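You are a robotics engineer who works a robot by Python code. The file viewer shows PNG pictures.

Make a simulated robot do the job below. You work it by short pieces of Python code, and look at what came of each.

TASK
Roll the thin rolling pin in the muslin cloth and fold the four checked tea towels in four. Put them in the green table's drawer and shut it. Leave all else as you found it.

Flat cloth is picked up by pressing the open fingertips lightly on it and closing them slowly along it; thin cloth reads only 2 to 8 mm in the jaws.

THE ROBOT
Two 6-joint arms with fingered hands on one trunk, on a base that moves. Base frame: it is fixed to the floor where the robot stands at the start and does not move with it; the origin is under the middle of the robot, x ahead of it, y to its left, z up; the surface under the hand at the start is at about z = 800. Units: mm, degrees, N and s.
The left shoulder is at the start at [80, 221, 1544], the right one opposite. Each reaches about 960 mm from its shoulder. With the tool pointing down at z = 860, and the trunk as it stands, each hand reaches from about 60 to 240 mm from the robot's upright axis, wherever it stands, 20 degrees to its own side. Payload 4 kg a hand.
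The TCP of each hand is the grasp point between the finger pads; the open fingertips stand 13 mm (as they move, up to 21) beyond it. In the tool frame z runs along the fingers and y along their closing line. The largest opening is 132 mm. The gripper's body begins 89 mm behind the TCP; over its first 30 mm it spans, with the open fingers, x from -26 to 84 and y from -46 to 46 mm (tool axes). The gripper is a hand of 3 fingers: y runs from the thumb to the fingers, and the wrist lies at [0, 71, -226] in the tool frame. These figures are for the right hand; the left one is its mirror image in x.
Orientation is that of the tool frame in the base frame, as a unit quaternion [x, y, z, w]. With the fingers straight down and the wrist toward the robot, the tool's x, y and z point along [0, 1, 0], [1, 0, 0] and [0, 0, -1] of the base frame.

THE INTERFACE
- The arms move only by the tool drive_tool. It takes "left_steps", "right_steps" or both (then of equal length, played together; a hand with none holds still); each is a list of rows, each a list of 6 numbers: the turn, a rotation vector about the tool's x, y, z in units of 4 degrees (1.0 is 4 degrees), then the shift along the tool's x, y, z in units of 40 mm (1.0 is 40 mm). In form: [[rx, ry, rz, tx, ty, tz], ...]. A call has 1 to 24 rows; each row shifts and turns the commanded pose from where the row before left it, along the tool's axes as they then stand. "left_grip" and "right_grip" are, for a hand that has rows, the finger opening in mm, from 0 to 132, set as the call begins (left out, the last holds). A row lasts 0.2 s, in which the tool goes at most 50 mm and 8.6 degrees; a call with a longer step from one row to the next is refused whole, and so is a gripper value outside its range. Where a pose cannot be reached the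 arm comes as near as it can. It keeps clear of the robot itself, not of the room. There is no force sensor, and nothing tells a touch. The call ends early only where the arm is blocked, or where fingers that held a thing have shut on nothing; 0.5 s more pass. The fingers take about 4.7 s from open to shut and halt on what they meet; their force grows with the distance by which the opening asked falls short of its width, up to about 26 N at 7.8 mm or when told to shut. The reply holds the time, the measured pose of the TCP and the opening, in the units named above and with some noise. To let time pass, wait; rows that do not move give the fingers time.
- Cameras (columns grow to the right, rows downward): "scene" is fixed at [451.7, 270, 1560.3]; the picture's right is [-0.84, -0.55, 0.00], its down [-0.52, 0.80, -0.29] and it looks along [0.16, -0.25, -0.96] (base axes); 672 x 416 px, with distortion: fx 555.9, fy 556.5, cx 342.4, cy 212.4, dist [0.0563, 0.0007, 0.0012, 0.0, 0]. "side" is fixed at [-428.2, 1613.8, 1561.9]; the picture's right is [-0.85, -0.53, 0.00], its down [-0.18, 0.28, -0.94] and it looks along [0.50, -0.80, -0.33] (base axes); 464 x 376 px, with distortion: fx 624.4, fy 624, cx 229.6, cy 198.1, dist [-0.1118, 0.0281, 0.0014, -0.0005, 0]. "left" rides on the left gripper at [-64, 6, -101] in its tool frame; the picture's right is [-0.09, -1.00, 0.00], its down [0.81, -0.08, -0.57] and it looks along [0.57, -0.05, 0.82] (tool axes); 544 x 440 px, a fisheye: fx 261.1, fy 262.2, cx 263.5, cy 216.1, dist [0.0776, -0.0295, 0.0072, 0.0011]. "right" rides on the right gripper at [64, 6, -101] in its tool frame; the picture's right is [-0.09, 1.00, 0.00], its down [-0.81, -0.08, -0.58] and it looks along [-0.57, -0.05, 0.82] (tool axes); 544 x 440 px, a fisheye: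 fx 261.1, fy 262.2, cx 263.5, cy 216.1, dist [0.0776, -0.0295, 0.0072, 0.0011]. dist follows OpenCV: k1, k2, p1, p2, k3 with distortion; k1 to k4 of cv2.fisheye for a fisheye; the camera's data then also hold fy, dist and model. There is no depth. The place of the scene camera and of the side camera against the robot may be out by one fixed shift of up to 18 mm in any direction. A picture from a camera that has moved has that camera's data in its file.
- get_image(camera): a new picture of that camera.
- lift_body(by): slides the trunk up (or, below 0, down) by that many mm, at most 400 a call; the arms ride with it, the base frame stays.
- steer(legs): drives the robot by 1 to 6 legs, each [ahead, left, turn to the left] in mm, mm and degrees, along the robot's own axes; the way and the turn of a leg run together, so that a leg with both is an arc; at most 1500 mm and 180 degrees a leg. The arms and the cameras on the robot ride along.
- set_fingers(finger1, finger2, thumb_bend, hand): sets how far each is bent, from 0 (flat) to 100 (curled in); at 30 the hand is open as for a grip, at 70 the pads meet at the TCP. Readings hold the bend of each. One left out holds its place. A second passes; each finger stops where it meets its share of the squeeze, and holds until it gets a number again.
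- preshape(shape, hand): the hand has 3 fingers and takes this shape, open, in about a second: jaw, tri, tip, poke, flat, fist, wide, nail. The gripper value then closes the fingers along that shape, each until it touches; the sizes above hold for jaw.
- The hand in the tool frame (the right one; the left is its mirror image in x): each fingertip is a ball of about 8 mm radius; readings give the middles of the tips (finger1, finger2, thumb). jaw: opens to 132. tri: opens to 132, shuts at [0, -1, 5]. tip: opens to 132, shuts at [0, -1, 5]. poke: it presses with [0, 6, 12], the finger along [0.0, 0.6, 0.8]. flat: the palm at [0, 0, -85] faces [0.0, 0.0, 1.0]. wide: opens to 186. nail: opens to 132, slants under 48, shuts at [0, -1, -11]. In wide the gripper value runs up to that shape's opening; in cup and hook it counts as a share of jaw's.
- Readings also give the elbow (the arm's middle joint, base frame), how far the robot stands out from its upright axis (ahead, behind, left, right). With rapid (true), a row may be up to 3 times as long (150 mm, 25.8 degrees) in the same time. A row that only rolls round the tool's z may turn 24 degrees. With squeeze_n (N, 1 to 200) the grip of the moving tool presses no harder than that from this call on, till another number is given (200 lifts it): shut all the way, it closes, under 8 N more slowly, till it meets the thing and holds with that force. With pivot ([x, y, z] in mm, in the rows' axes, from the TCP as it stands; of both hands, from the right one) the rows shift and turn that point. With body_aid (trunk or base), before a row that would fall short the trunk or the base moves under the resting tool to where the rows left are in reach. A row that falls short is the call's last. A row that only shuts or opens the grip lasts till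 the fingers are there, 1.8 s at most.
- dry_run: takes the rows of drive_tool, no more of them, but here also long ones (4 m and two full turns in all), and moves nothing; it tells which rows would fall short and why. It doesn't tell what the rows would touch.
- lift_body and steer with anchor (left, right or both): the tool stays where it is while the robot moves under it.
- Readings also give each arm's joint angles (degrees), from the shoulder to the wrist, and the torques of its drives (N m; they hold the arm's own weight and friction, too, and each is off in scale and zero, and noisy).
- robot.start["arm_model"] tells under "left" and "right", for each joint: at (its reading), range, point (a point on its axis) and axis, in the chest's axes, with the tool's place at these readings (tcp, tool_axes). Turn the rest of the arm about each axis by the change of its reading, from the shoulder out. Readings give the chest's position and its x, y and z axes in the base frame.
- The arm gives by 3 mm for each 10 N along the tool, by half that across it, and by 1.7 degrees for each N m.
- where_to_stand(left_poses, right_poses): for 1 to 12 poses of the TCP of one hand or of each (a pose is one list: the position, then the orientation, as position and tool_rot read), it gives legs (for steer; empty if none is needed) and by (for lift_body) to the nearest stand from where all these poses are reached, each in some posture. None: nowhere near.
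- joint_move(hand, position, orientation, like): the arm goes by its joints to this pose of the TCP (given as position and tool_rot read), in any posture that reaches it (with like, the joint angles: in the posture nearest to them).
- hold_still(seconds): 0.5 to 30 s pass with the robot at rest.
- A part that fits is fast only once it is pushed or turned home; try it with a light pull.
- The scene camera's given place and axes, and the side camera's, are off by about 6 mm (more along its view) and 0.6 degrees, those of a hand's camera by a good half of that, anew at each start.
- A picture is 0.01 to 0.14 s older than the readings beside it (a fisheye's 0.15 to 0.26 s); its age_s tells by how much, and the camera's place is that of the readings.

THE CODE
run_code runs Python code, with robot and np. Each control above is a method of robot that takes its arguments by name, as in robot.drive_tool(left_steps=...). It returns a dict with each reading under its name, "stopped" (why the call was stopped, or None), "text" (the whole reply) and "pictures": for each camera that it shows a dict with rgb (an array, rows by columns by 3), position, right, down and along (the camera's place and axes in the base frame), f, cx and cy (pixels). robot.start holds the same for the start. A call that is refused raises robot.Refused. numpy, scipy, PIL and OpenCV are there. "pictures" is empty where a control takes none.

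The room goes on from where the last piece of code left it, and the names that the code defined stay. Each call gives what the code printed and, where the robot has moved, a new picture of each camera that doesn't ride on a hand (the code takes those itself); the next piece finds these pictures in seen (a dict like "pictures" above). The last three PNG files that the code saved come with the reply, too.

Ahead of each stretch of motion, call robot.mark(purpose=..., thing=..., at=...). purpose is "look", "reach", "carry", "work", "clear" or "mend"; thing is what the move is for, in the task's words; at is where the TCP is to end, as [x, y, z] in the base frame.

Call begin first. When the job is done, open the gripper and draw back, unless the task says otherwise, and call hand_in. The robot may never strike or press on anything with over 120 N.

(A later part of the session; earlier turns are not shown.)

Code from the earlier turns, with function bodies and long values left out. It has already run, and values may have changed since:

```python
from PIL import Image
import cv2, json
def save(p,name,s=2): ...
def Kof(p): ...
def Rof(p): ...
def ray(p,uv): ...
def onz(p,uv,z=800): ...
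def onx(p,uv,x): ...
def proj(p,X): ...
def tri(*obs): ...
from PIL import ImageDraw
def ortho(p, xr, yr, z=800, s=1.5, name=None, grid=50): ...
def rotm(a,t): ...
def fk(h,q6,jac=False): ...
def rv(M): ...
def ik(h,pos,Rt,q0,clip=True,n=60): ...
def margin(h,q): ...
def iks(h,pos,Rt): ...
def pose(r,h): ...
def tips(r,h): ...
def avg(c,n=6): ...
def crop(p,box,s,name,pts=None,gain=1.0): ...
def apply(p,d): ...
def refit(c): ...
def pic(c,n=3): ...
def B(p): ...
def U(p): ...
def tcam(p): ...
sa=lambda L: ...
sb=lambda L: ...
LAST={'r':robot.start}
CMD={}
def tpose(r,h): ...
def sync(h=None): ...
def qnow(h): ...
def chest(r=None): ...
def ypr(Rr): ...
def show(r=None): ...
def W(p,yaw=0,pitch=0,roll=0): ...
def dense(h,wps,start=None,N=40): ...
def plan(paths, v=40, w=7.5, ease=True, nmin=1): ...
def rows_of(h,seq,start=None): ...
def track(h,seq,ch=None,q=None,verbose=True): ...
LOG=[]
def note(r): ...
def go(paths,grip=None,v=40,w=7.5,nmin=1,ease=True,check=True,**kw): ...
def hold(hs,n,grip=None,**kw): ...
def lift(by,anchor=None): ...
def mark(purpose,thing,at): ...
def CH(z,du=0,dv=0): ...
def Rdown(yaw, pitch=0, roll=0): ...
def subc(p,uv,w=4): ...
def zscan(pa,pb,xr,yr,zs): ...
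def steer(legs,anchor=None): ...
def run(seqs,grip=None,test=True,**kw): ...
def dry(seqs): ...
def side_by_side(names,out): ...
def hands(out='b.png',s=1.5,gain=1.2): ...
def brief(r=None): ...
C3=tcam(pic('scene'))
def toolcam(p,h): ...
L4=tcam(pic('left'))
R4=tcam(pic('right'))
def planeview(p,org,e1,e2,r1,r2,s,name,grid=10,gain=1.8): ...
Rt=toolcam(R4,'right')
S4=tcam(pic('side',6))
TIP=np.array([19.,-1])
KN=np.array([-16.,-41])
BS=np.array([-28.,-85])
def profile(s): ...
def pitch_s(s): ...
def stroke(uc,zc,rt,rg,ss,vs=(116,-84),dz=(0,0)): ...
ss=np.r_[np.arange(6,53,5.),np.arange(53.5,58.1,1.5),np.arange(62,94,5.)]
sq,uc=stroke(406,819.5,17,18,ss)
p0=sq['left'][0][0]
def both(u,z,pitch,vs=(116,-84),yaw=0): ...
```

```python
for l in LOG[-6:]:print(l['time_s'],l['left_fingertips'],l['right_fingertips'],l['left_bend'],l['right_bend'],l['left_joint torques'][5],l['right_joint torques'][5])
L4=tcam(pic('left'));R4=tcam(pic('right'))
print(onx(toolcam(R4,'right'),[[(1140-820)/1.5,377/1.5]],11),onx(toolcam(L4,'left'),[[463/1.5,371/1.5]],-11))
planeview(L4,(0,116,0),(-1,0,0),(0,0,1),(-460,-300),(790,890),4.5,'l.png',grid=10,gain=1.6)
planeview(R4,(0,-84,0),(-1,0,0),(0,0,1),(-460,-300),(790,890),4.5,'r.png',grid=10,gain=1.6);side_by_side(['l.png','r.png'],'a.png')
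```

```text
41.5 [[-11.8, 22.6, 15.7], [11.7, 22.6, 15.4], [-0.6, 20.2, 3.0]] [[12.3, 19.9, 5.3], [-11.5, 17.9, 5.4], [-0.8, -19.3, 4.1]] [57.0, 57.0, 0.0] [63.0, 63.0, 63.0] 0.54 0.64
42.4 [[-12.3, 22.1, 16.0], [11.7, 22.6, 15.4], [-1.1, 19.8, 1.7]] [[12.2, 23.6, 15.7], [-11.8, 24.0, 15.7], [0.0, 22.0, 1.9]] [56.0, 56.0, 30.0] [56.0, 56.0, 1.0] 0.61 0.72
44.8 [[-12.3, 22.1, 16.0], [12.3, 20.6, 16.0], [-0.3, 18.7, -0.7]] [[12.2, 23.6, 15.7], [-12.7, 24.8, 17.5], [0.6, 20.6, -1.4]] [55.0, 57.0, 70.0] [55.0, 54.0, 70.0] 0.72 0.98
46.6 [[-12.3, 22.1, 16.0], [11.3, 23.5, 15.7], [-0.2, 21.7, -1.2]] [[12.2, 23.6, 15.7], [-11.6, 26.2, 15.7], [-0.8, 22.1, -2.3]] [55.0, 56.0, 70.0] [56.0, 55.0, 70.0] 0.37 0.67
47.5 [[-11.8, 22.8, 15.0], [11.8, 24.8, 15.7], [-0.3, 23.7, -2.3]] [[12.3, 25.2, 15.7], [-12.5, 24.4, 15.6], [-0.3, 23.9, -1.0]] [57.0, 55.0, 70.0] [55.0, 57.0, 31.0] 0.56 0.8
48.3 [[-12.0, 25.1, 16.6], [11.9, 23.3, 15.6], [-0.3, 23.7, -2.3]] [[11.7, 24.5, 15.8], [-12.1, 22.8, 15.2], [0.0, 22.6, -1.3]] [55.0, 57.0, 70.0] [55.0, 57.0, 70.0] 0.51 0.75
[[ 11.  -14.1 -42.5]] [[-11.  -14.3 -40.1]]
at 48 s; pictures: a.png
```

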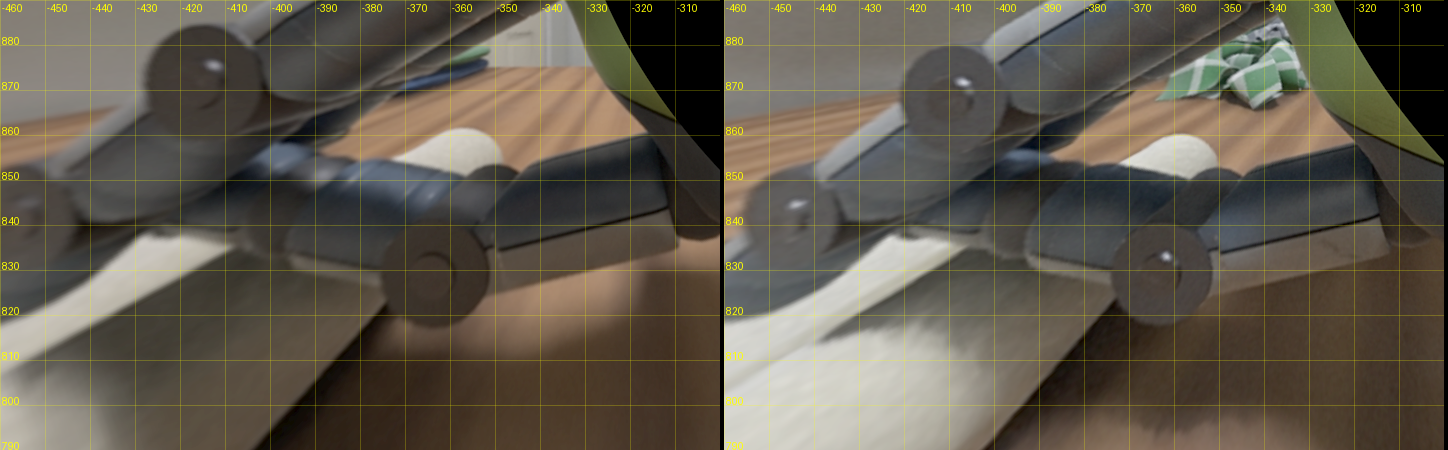

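```python
TIP=np.array([23.5,-2]);KN=np.array([-14.2,-41.3])
ss=np.r_[np.arange(10,54,5.),np.arange(54,60.1,1.5),np.arange(64,96,5.)]
sq,uc=stroke(406,819.5,17,18,ss);p0=sq['left'][0][0];print(p0)
mark('work','thin rolling pin in the muslin cloth',sq['left'][-1][0])
for dz in (-1,-3):
    r=go({'left':[W(p0+[0,0,dz],0,pitch_s(10))],'right':[W(p0+[0,-200,dz-1],0,pitch_s(10))]},v=5,ease=False);brief()
    print(r['left_fingertips'],r['right_fingertips'])
hands();
```

```text
[399.3 116.  825.1]
L cmd z 824.1 err [-0.8  0.6  0.2] aerr [-0.1 -0.3 -0.3] w 0.0 tipz [837.2 838.3 845.9] tq [4.5, 6.14, 0.53]
R cmd z 823.1 err [-1.4  0.3  1.9] aerr [ 0.5  0.1 -0.3] w 0.0 tipz [837.7 835.6 845. ] tq [5.87, 6.67, 0.73]
[[-12.0, 25.1, 16.6], [12.4, 25.8, 15.6], [0.4, 24.1, -1.8]] [[11.7, 24.5, 15.8], [-12.3, 22.6, 16.4], [0.0, 22.6, -1.3]]
L cmd z 822.1 err [-0.7  0.1  0.5] aerr [-0.1 -0.3 -0.2] w 0.0 tipz [835.5 835.1 842.3] tq [4.6, 4.84, 0.53]
R cmd z 821.1 err [-1.7  0.3  1.7] aerr [ 0.4  0.1 -0.3] w 0.0 tipz [835.  835.5 844.8] tq [5.53, 6.33, 0.74]
[[-12.0, 25.1, 16.6], [11.8, 24.7, 16.7], [0.0, 22.6, -0.7]] [[11.6, 23.5, 15.1], [-12.7, 24.8, 16.0], [1.0, 24.5, -2.2]]
at 50 s; pictures: scene, side, b.png
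```

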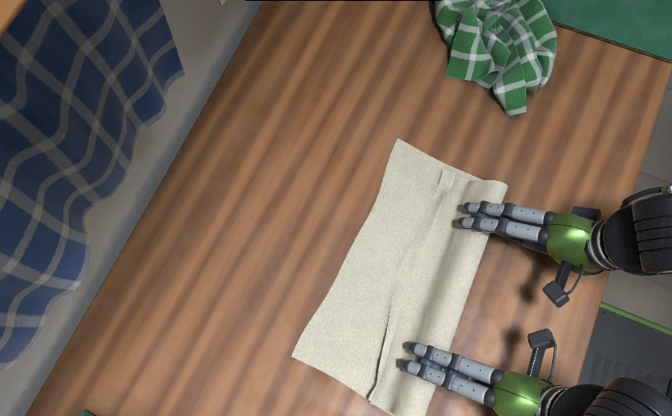

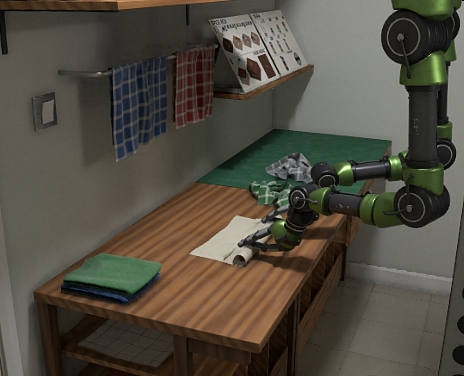

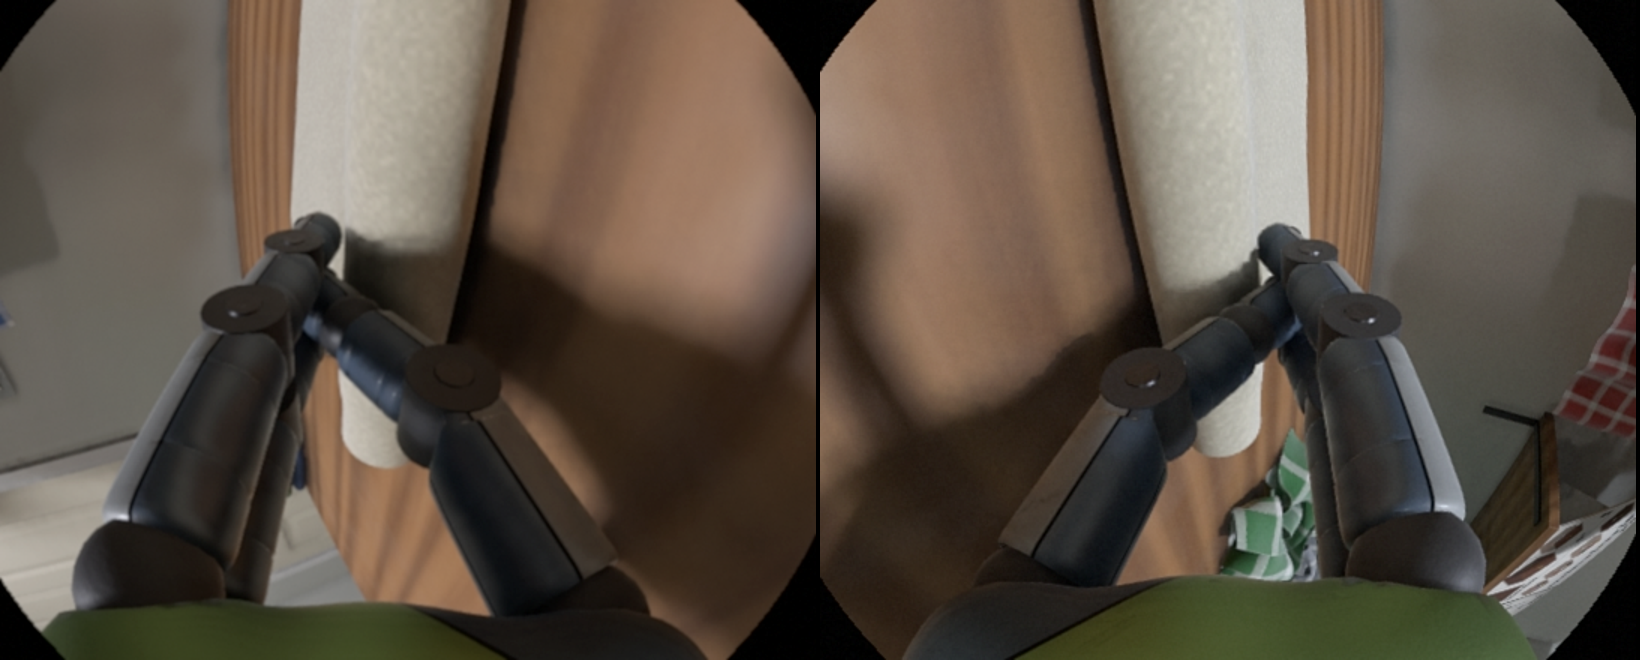

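```python
dzs={'left':-3,'right':-4};base={'left':.53,'right':.74};done=set()
for i in range(3):
    for h in dzs:
        if h not in done:dzs[h]-=2
    r=go({'left':[W(p0+[0,0,dzs['left']],0,pitch_s(10))],'right':[W(p0+[0,-200,dzs['right']],0,pitch_s(10))]},v=5,ease=False);brief()
    for h in dzs:
        if abs(r[h+'_joint torques'][5]-base[h])>.22:done.add(h)
    if len(done)==2:break
print(dzs,done,r['left_fingertips'],r['right_fingertips'])
L4,R4=hands();
print(onx(toolcam(R4,'right'),[[(1140-820)/1.5,377/1.5]],11),onx(toolcam(L4,'left'),[[453/1.5,377/1.5]],-11))
```

```text
L cmd z 820.1 err [-1.1  0.7  1. ] aerr [-0.1 -0.3 -0.2] w 0.0 tipz [834.3 834.7 842.2] tq [3.31, 5.0, 0.44]
R cmd z 819.1 err [-1.3  0.6  1.6] aerr [ 0.5  0.2 -0.2] w 0.0 tipz [834.8 832.  841. ] tq [5.91, 7.02, 0.71]
L cmd z 818.1 err [-0.2  0.5  0.8] aerr [-0.1 -0.3 -0.2] w 0.0 tipz [833.9 834.9 841.6] tq [2.37, 3.78, 0.2]
R cmd z 817.1 err [-1.   0.6  1.5] aerr [ 0.4  0.1 -0.3] w 0.0 tipz [833.3 830.4 841.8] tq [5.42, 5.99, 0.44]
{'left': -7, 'right': -8} {'left', 'right'} [[-11.9, 27.8, 17.0], [13.6, 28.3, 15.9], [0.3, 25.7, -1.4]] [[11.8, 27.5, 16.8], [-11.7, 24.0, 16.3], [0.6, 26.3, -1.4]]
[[ 11.  -14.4 -42.4]] [[-11.  -11.9 -41.8]]
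at 53 s; pictures: scene, side, b.png
```

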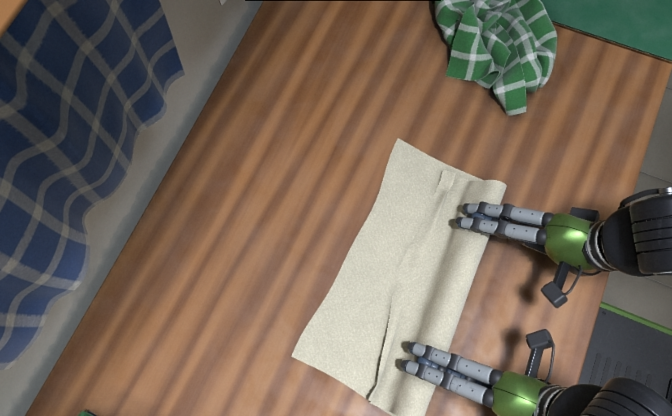

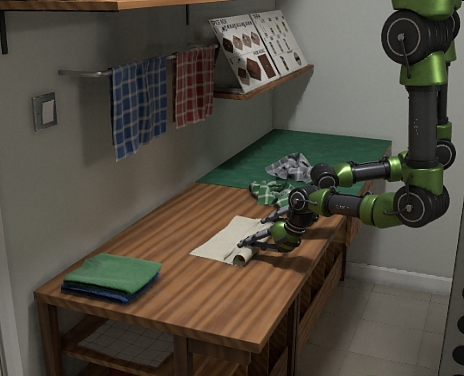

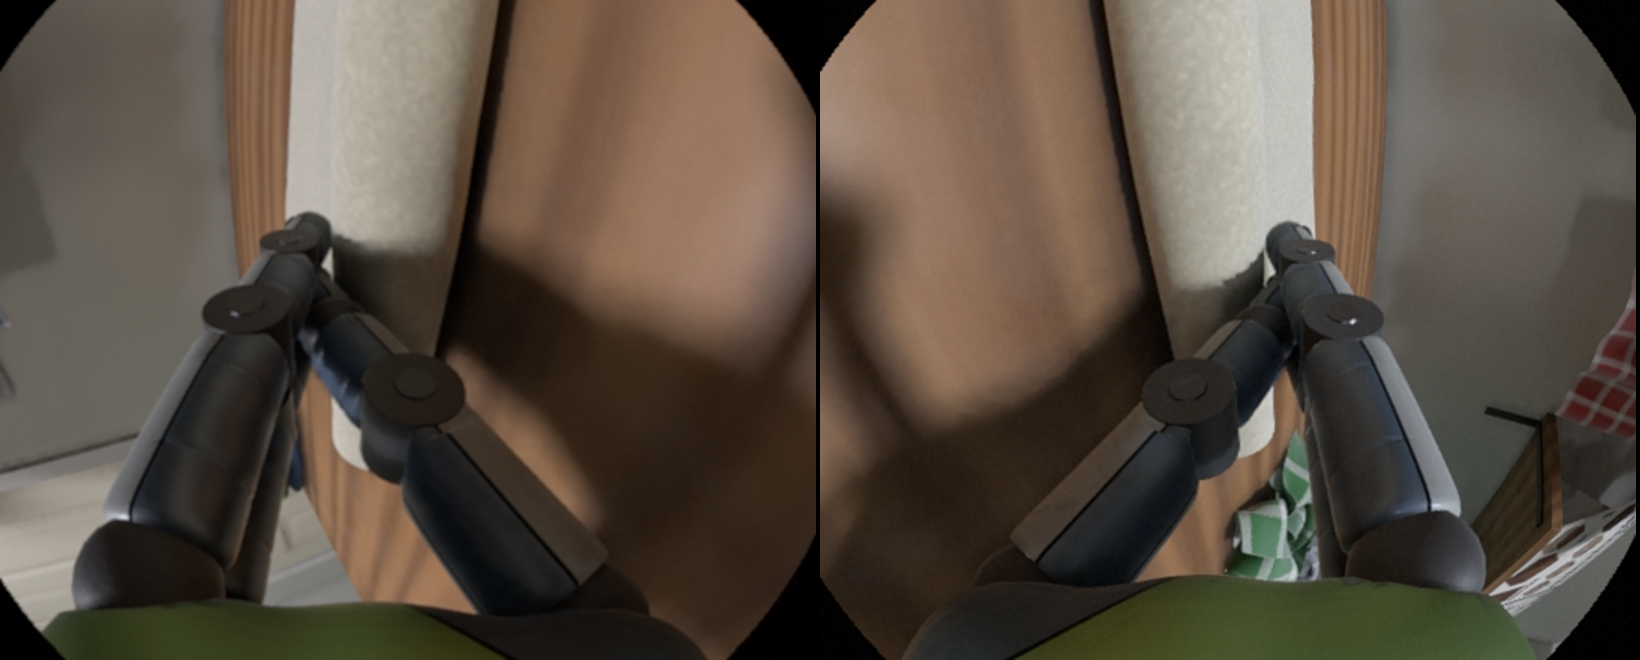

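```python
TIP=np.array([26,-1.5]);KN=np.array([-7.,-43])
def pitch_s(s): return float(np.interp(s,[10,50,100],[58.6,60,63]))
ss=np.arange(10,96,4.)
sq,uc=stroke(406,816,16.5,17.5,ss,dz=(0,-1))
for s,w_,u in zip(ss,sq['left'],uc):print(s,w_[0],u)
print(CMD['left'][0])
def smoothseq(sq,h):
    p=np.array([w_[0] for w_ in sq[h]]);return p
n1=11
off={h:CMD[h][0]-sq[h][0][0] for h in sq};print(off)
s1={h:[(w_[0]+off[h]*[1,1,max(0,1-i/8)],w_[1]) for i,w_ in enumerate(sq[h])] for h in sq}
r=run({h:s1[h][1:n1] for h in sq});brief()
hands();C3=tcam(pic('scene'));ortho(C3,(300,700),(-300,300),820,1.8,'a.png');crop(pic('side'),(170,150,370,290),6,'c.png',gain=1.2)
```

```text
10.0 [400.1 116.  818.8] [406.   -8.7]
14.0 [408.3 116.  819.4] [410.2  -8.9]
18.0 [416.4 116.  820. ] [414.4  -9. ]
22.0 [424.6 116.  820.7] [418.6  -9.1]
26.0 [432.7 116.  821.3] [422.8  -9.3]
30.0 [440.8 116.  822. ] [427.   -9.4]
34.0 [449.  116.  822.7] [431.2  -9.6]
38.0 [457.1 116.  823.4] [435.4  -9.7]
42.0 [465.2 116.  824.1] [439.6  -9.8]
46.0 [473.3 116.  824.9] [443.8 -10. ]
50.0 [481.4 116.  825.7] [448.  -10.1]
54.0 [492.7 116.  826.7] [453.9  -4.6]
58.0 [504.9 116.  826.8] [460.1   1.7]
62.0 [513.  116.  826.9] [464.3   1.5]
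66.0 [521.1 116.  827. ] [468.4   1.3]
70.0 [529.2 116.  827.1] [472.6   1. ]
74.0 [537.4 116.  827.3] [476.8   0.8]
78.0 [545.5 116.  827.5] [480.9   0.5]
82.0 [553.6 116.  827.8] [485.1   0.3]
86.0 [561.7 116.  828.1] [489.3   0.1]
90.0 [569.8 116.  828.4] [493.5  -0.2]
94.0 [578.  116.  828.7] [497.6  -0.4]
[399.3 116.  818.1]
{'left': array([-0.8,  0. , -0.7]), 'right': array([-0.8,  0. , -0.7])}
L cmd z 825.7 err [-0.5  0.1 -0.4] aerr [ 0.  -0.2 -0.3] w 0.0 tipz [838.6 839.8 848.3] tq [7.48, 5.69, 0.59]
R cmd z 824.7 err [-1.3  0.2  1.4] aerr [ 0.1 -0.1 -0.2] w 0.0 tipz [839.7 839.3 847.4] tq [8.35, 6.64, 0.54]
at 56 s; pictures: scene, side, b.png, a.png, c.png
```

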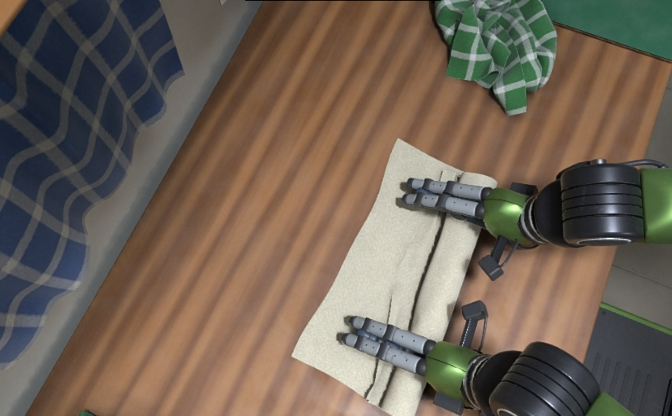

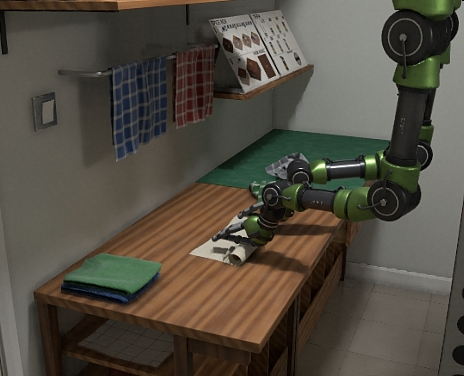

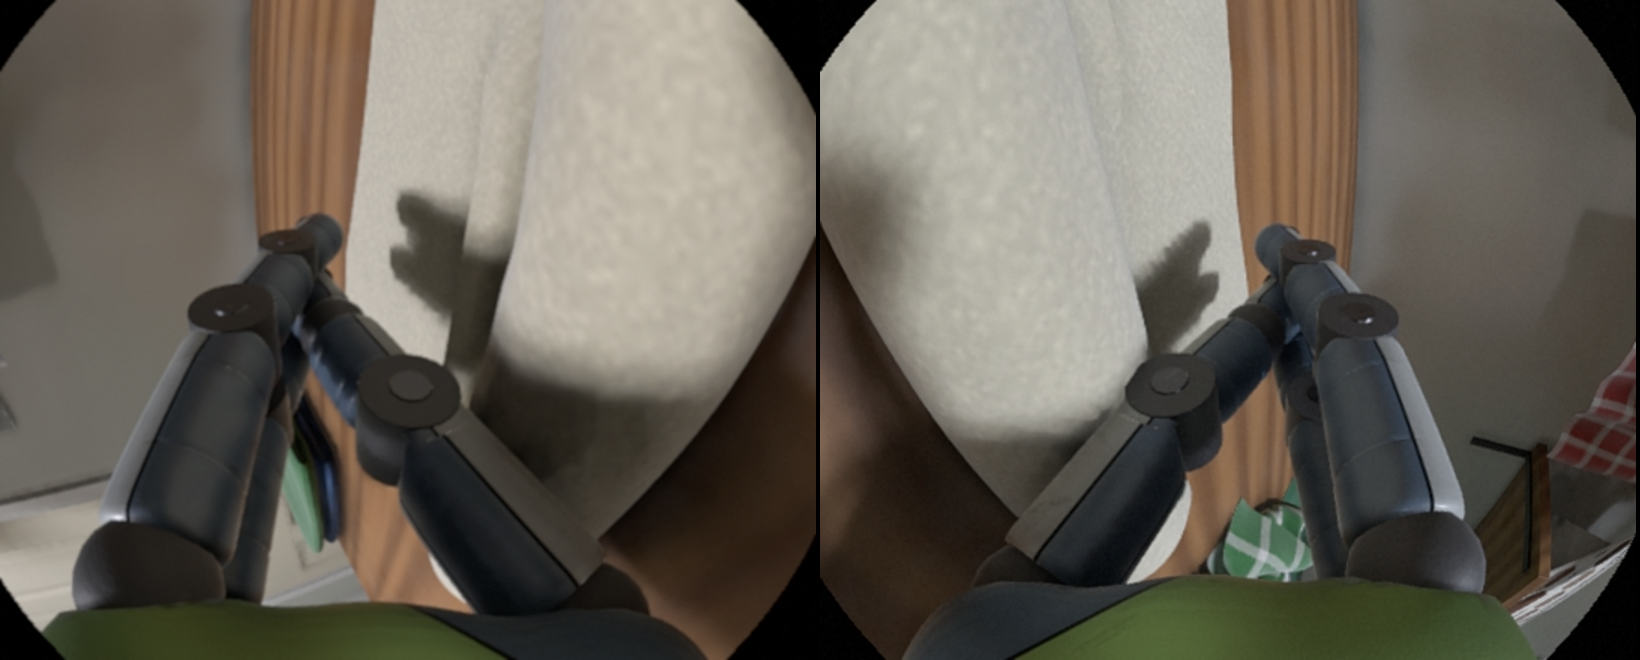

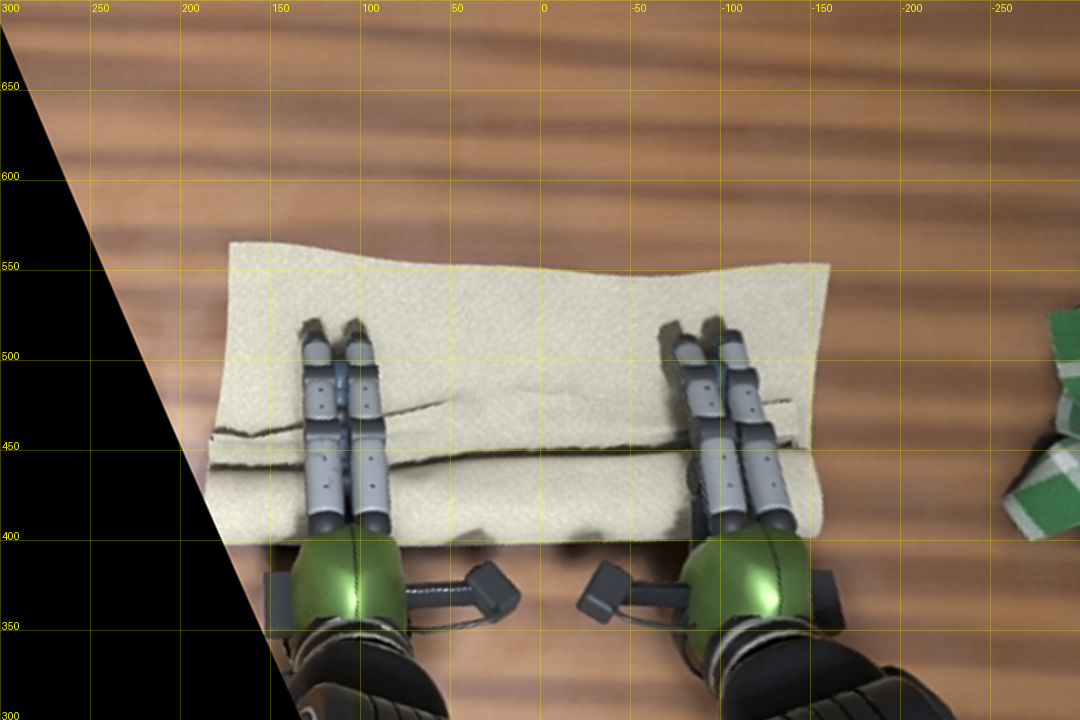

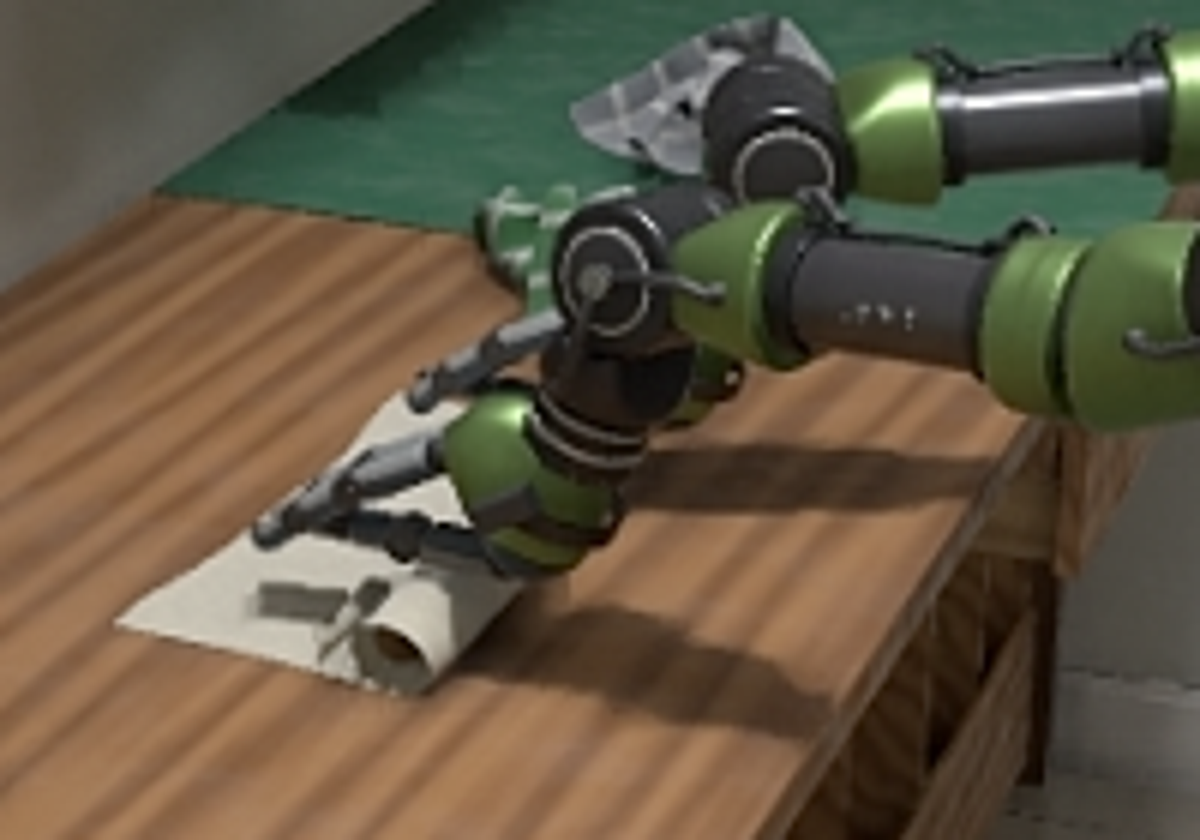

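```python
def tq(): return [LAST['r'][h+'_joint torques'][5] for h in('left','right')]
r=go({'left':[W((482,116,822.5),0,60)],'right':[W((482,-84,821),0,60)]},v=5,ease=False);brief()
r=go({'left':[W((518,116,823.5),0,61)],'right':[W((518,-84,822),0,61)]},v=7,ease=False);brief()
hands();C3=tcam(pic('scene'));ortho(C3,(300,700),(-300,300),820,1.8,'a.png');crop(pic('side'),(170,150,370,290),6,'c.png',gain=1.2)
```

```text
L cmd z 822.5 err [-0.7 -0.1  0.8] aerr [ 0.  -0.2 -0.3] w 0.0 tipz [837.1 837.8 846.3] tq [6.51, 3.76, 0.25]
R cmd z 821.0 err [-1.4  0.5  2.1] aerr [ 0.2  0.1 -0.2] w 0.0 tipz [836.7 836.8 843.5] tq [8.77, 5.81, 0.45]
L cmd z 823.5 err [-1.3 -0.4  0.7] aerr [-0.1  0.6 -0.5] w 0.0 tipz [843.  842.5 853. ] tq [8.34, 3.54, 0.29]
R cmd z 822.0 err [-2.1 -0.   2.3] aerr [ 0.1  0.6 -0.2] w 0.0 tipz [840.6 842.6 850.9] tq [10.35, 5.08, 0.55]
at 59 s; pictures: scene, side, b.png, a.png, c.png
```

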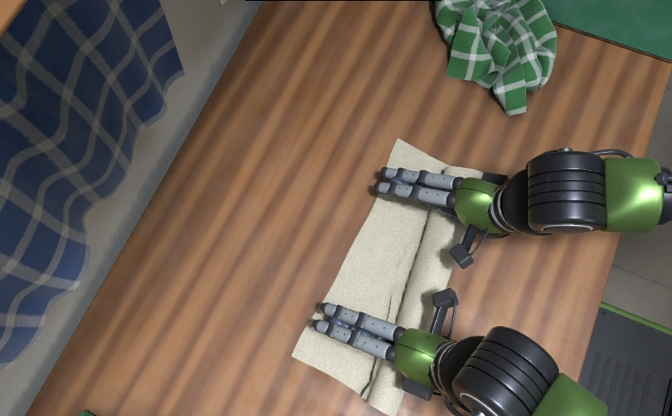

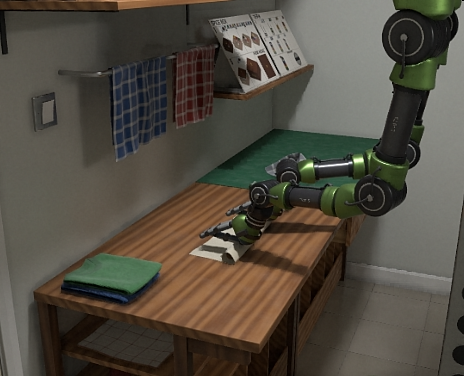

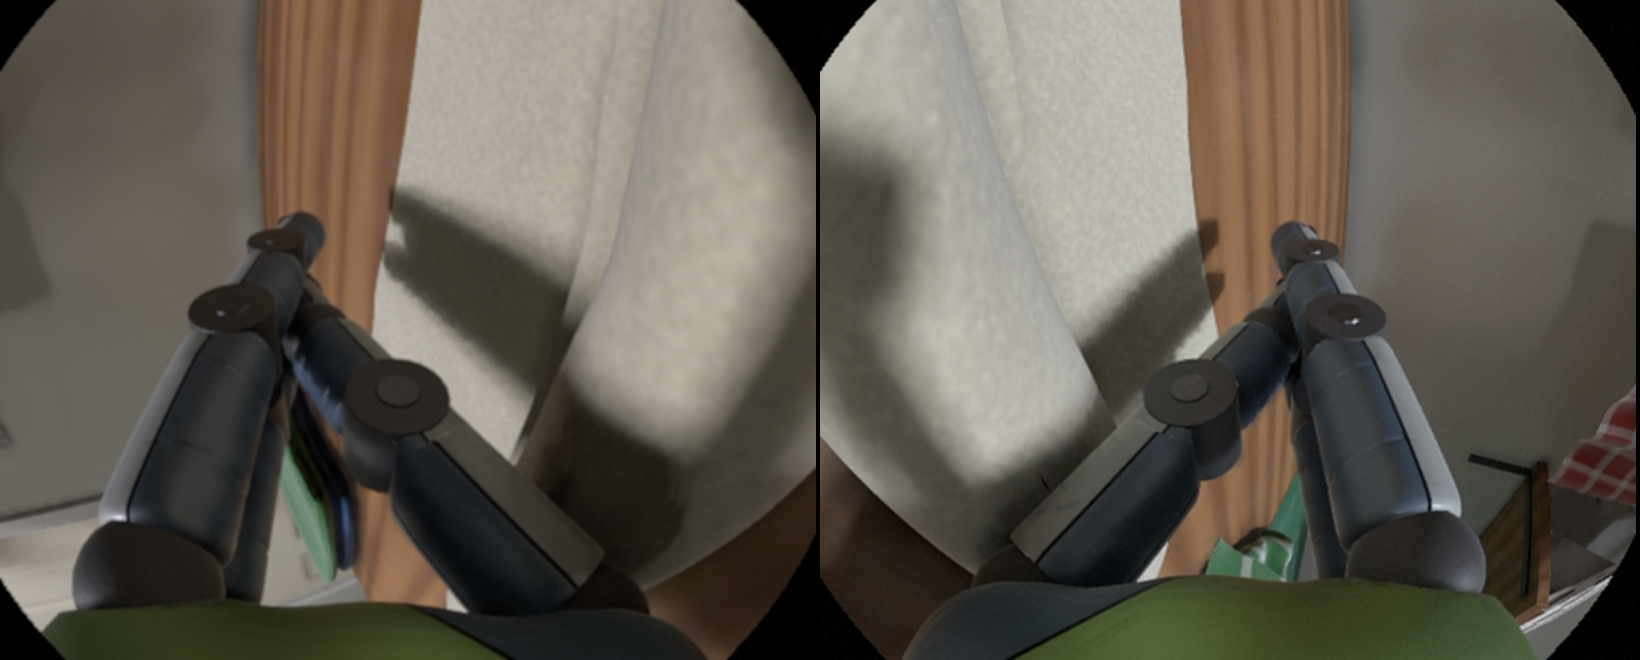

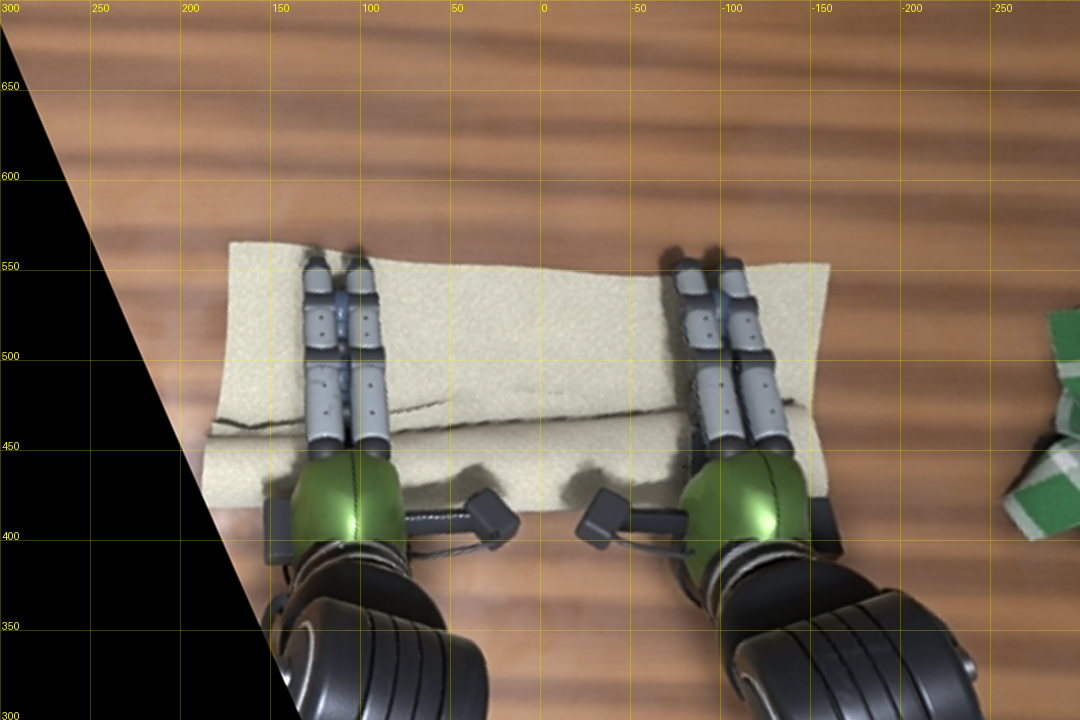

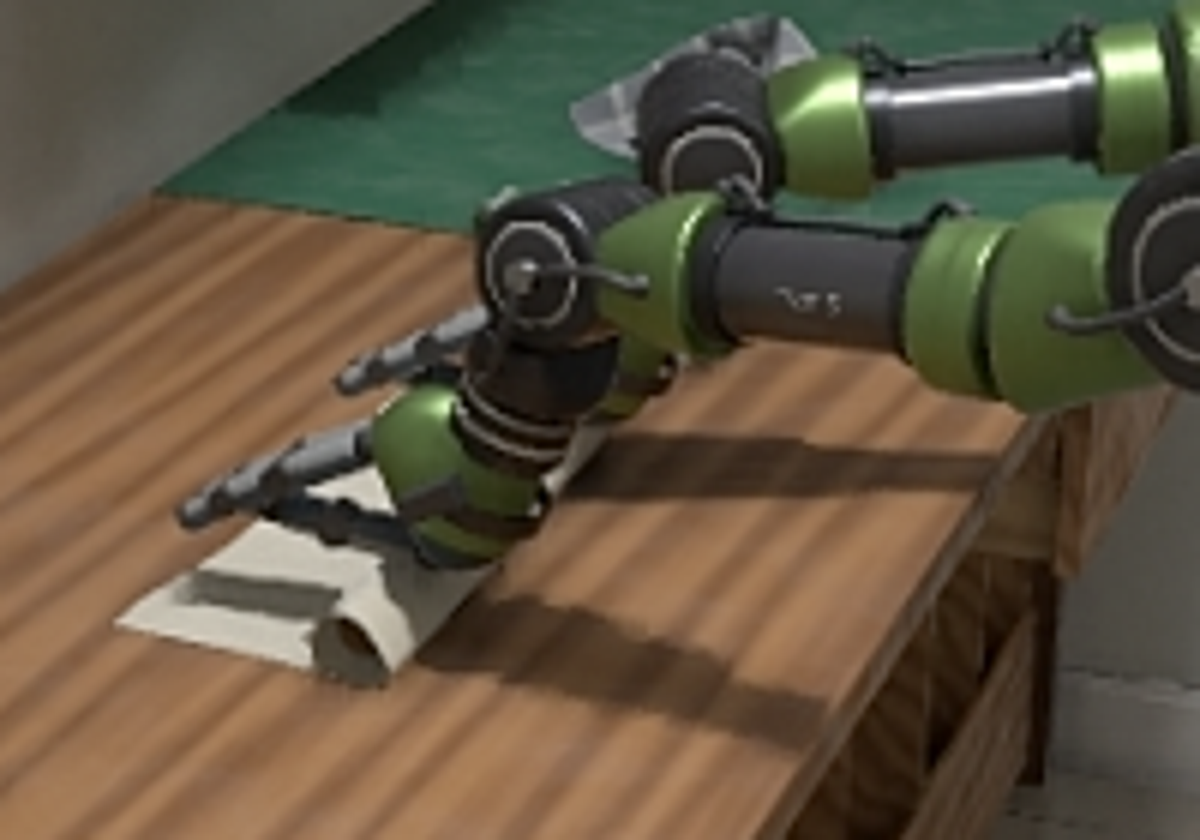

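```python
def pair(L,pitch,dzr=-1.5,vs=(116,-84)): return {'left':[W((u,vs[0],z),0,pitch) for u,z in L],'right':[W((u,vs[1],z+dzr),0,pitch) for u,z in L]}
mark('work','thin rolling pin in the muslin cloth',(600,116,826))
r=go(pair([(516,842),(470,845),(445,836),(444,816.5)],62),v=16);brief()
C3=tcam(pic('scene'));ortho(C3,(350,620),(-250,250),820,1.8,'l.png')
r=go(pair([(520,821.5)],62),v=9,ease=False);brief()
C3=tcam(pic('scene'));ortho(C3,(350,620),(-250,250),820,1.8,'r.png');side_by_side(['l.png','r.png'],'a.png')
hands();crop(pic('side'),(150,150,350,290),6,'c.png',gain=1.2)
```

```text
L cmd z 816.5 err [-2.3 -0.3  6.2] aerr [-0.3  0.5 -0.6] w 0.0 tipz [837.9 838.5 849.4] tq [-0.17, -1.98, -1.07]
R cmd z 815.0 err [-2.8  0.8  6.6] aerr [ 0.4  0.1 -0.1] w 0.0 tipz [837.3 835.9 847.8] tq [2.69, 1.68, -0.45]
L cmd z 821.5 err [-1.4 -1.1  3.6] aerr [-0.2  1.3 -0.5] w 0.0 tipz [844.  844.  854.9] tq [5.42, 1.5, -0.03]
R cmd z 820.0 err [-2.2  0.4  5. ] aerr [0.4 1.2 0. ] w 0.0 tipz [843.7 840.8 854.2] tq [7.96, 3.25, 0.28]
at 64 s; pictures: scene, side, a.png, b.png, c.png
```

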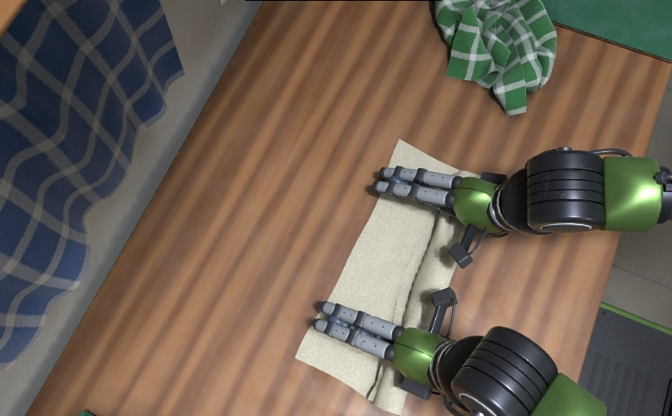

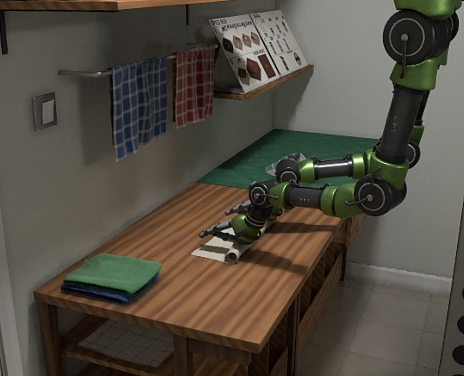

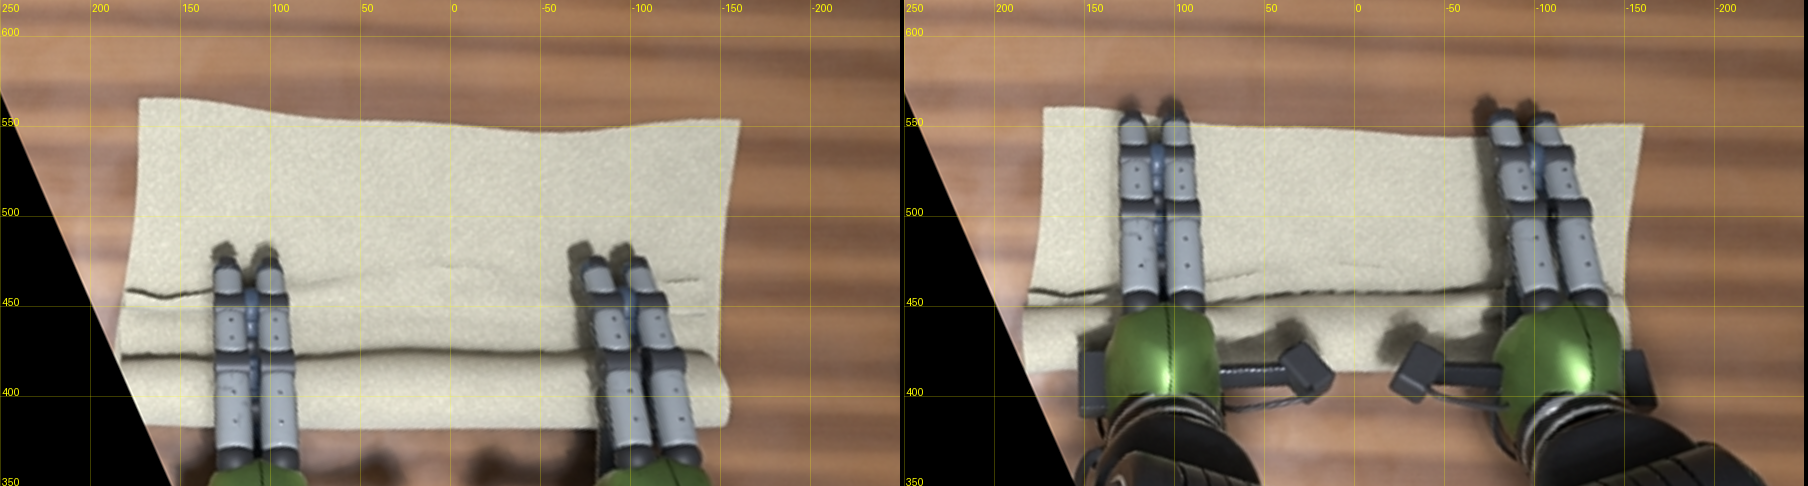

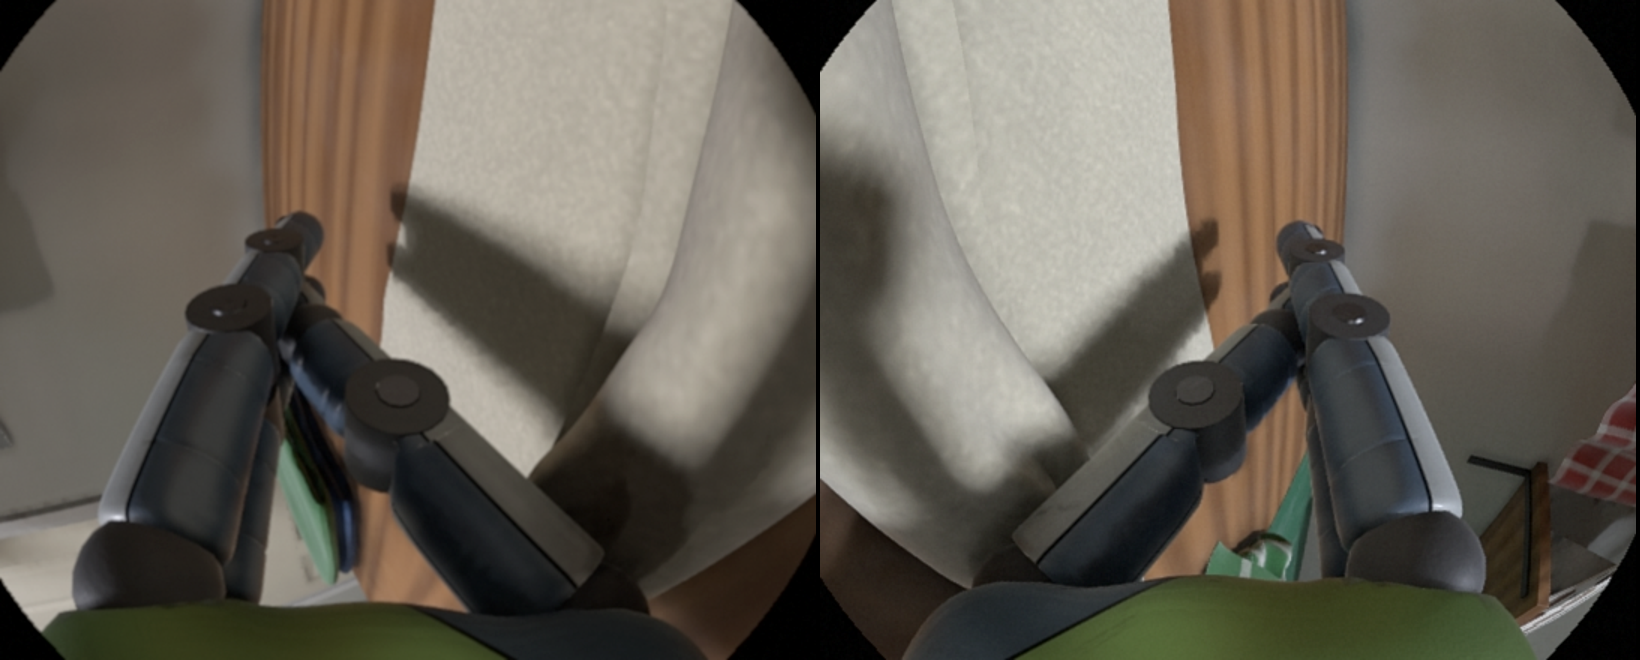

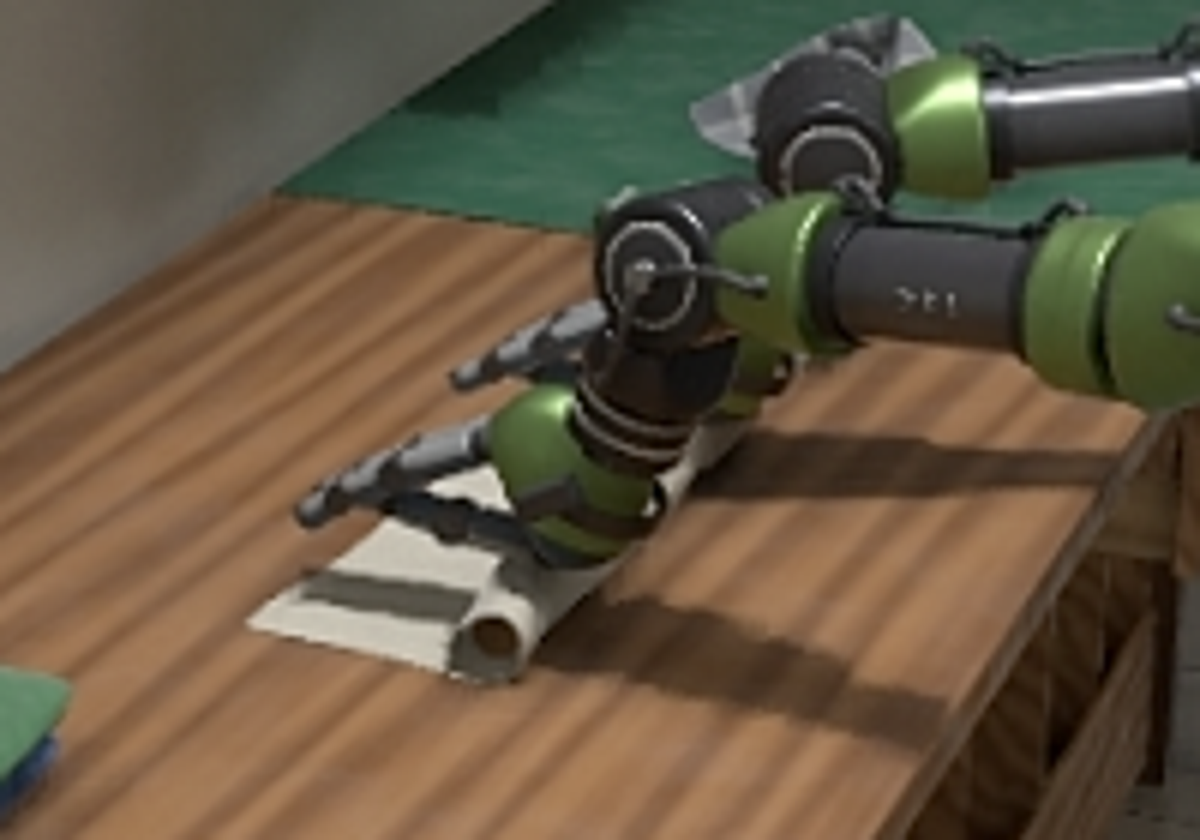

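```python
VS={'left':116,'right':-84};DZ={'left':0,'right':-1.5}
def reset(h,u,z,pitch=62):
    p=CMD[h][0]
    return go({h:[W((p[0]-1,VS[h],848+DZ[h]),0,pitch),W(((p[0]+u)/2,VS[h],854+DZ[h]),0,pitch),W((u+1,VS[h],843+DZ[h]),0,pitch),W((u,VS[h],z+DZ[h]),0,pitch)]},v=22)
reset('right',432,817);brief()
C3=tcam(pic('scene'));ortho(C3,(350,620),(-250,250),820,1.8,'l.png')
reset('left',432,817);brief()
C3=tcam(pic('scene'));ortho(C3,(350,620),(-250,250),820,1.8,'r.png');side_by_side(['l.png','r.png'],'a.png')
hands();crop(pic('side'),(150,150,350,290),6,'c.png',gain=1.2)
```

```text
L cmd z 821.5 err [-0.8 -1.3  3.4] aerr [-0.2  1.2 -0.3] w 0.0 tipz [843.8 843.8 854.7] tq [4.7, 1.43, -0.1]
R cmd z 815.5 err [-2.   0.3  2.2] aerr [ 0.4 -0.2 -0.2] w 0.0 tipz [831.3 830.5 843.7] tq [6.81, 6.17, 0.45]
L cmd z 817.0 err [-1.   0.6  0.4] aerr [-0.1 -0.1 -0.3] w 126.1 tipz [830.7 832.2 844.4] tq [4.57, 5.2, 0.62]
R cmd z 815.5 err [-1.7  0.2  1.1] aerr [ 0.3  0.1 -0.3] w 0.0 tipz [832.9 831.9 844.2] tq [7.0, 6.48, 0.79]
at 69 s; pictures: scene, side, a.png, b.png, c.png
```

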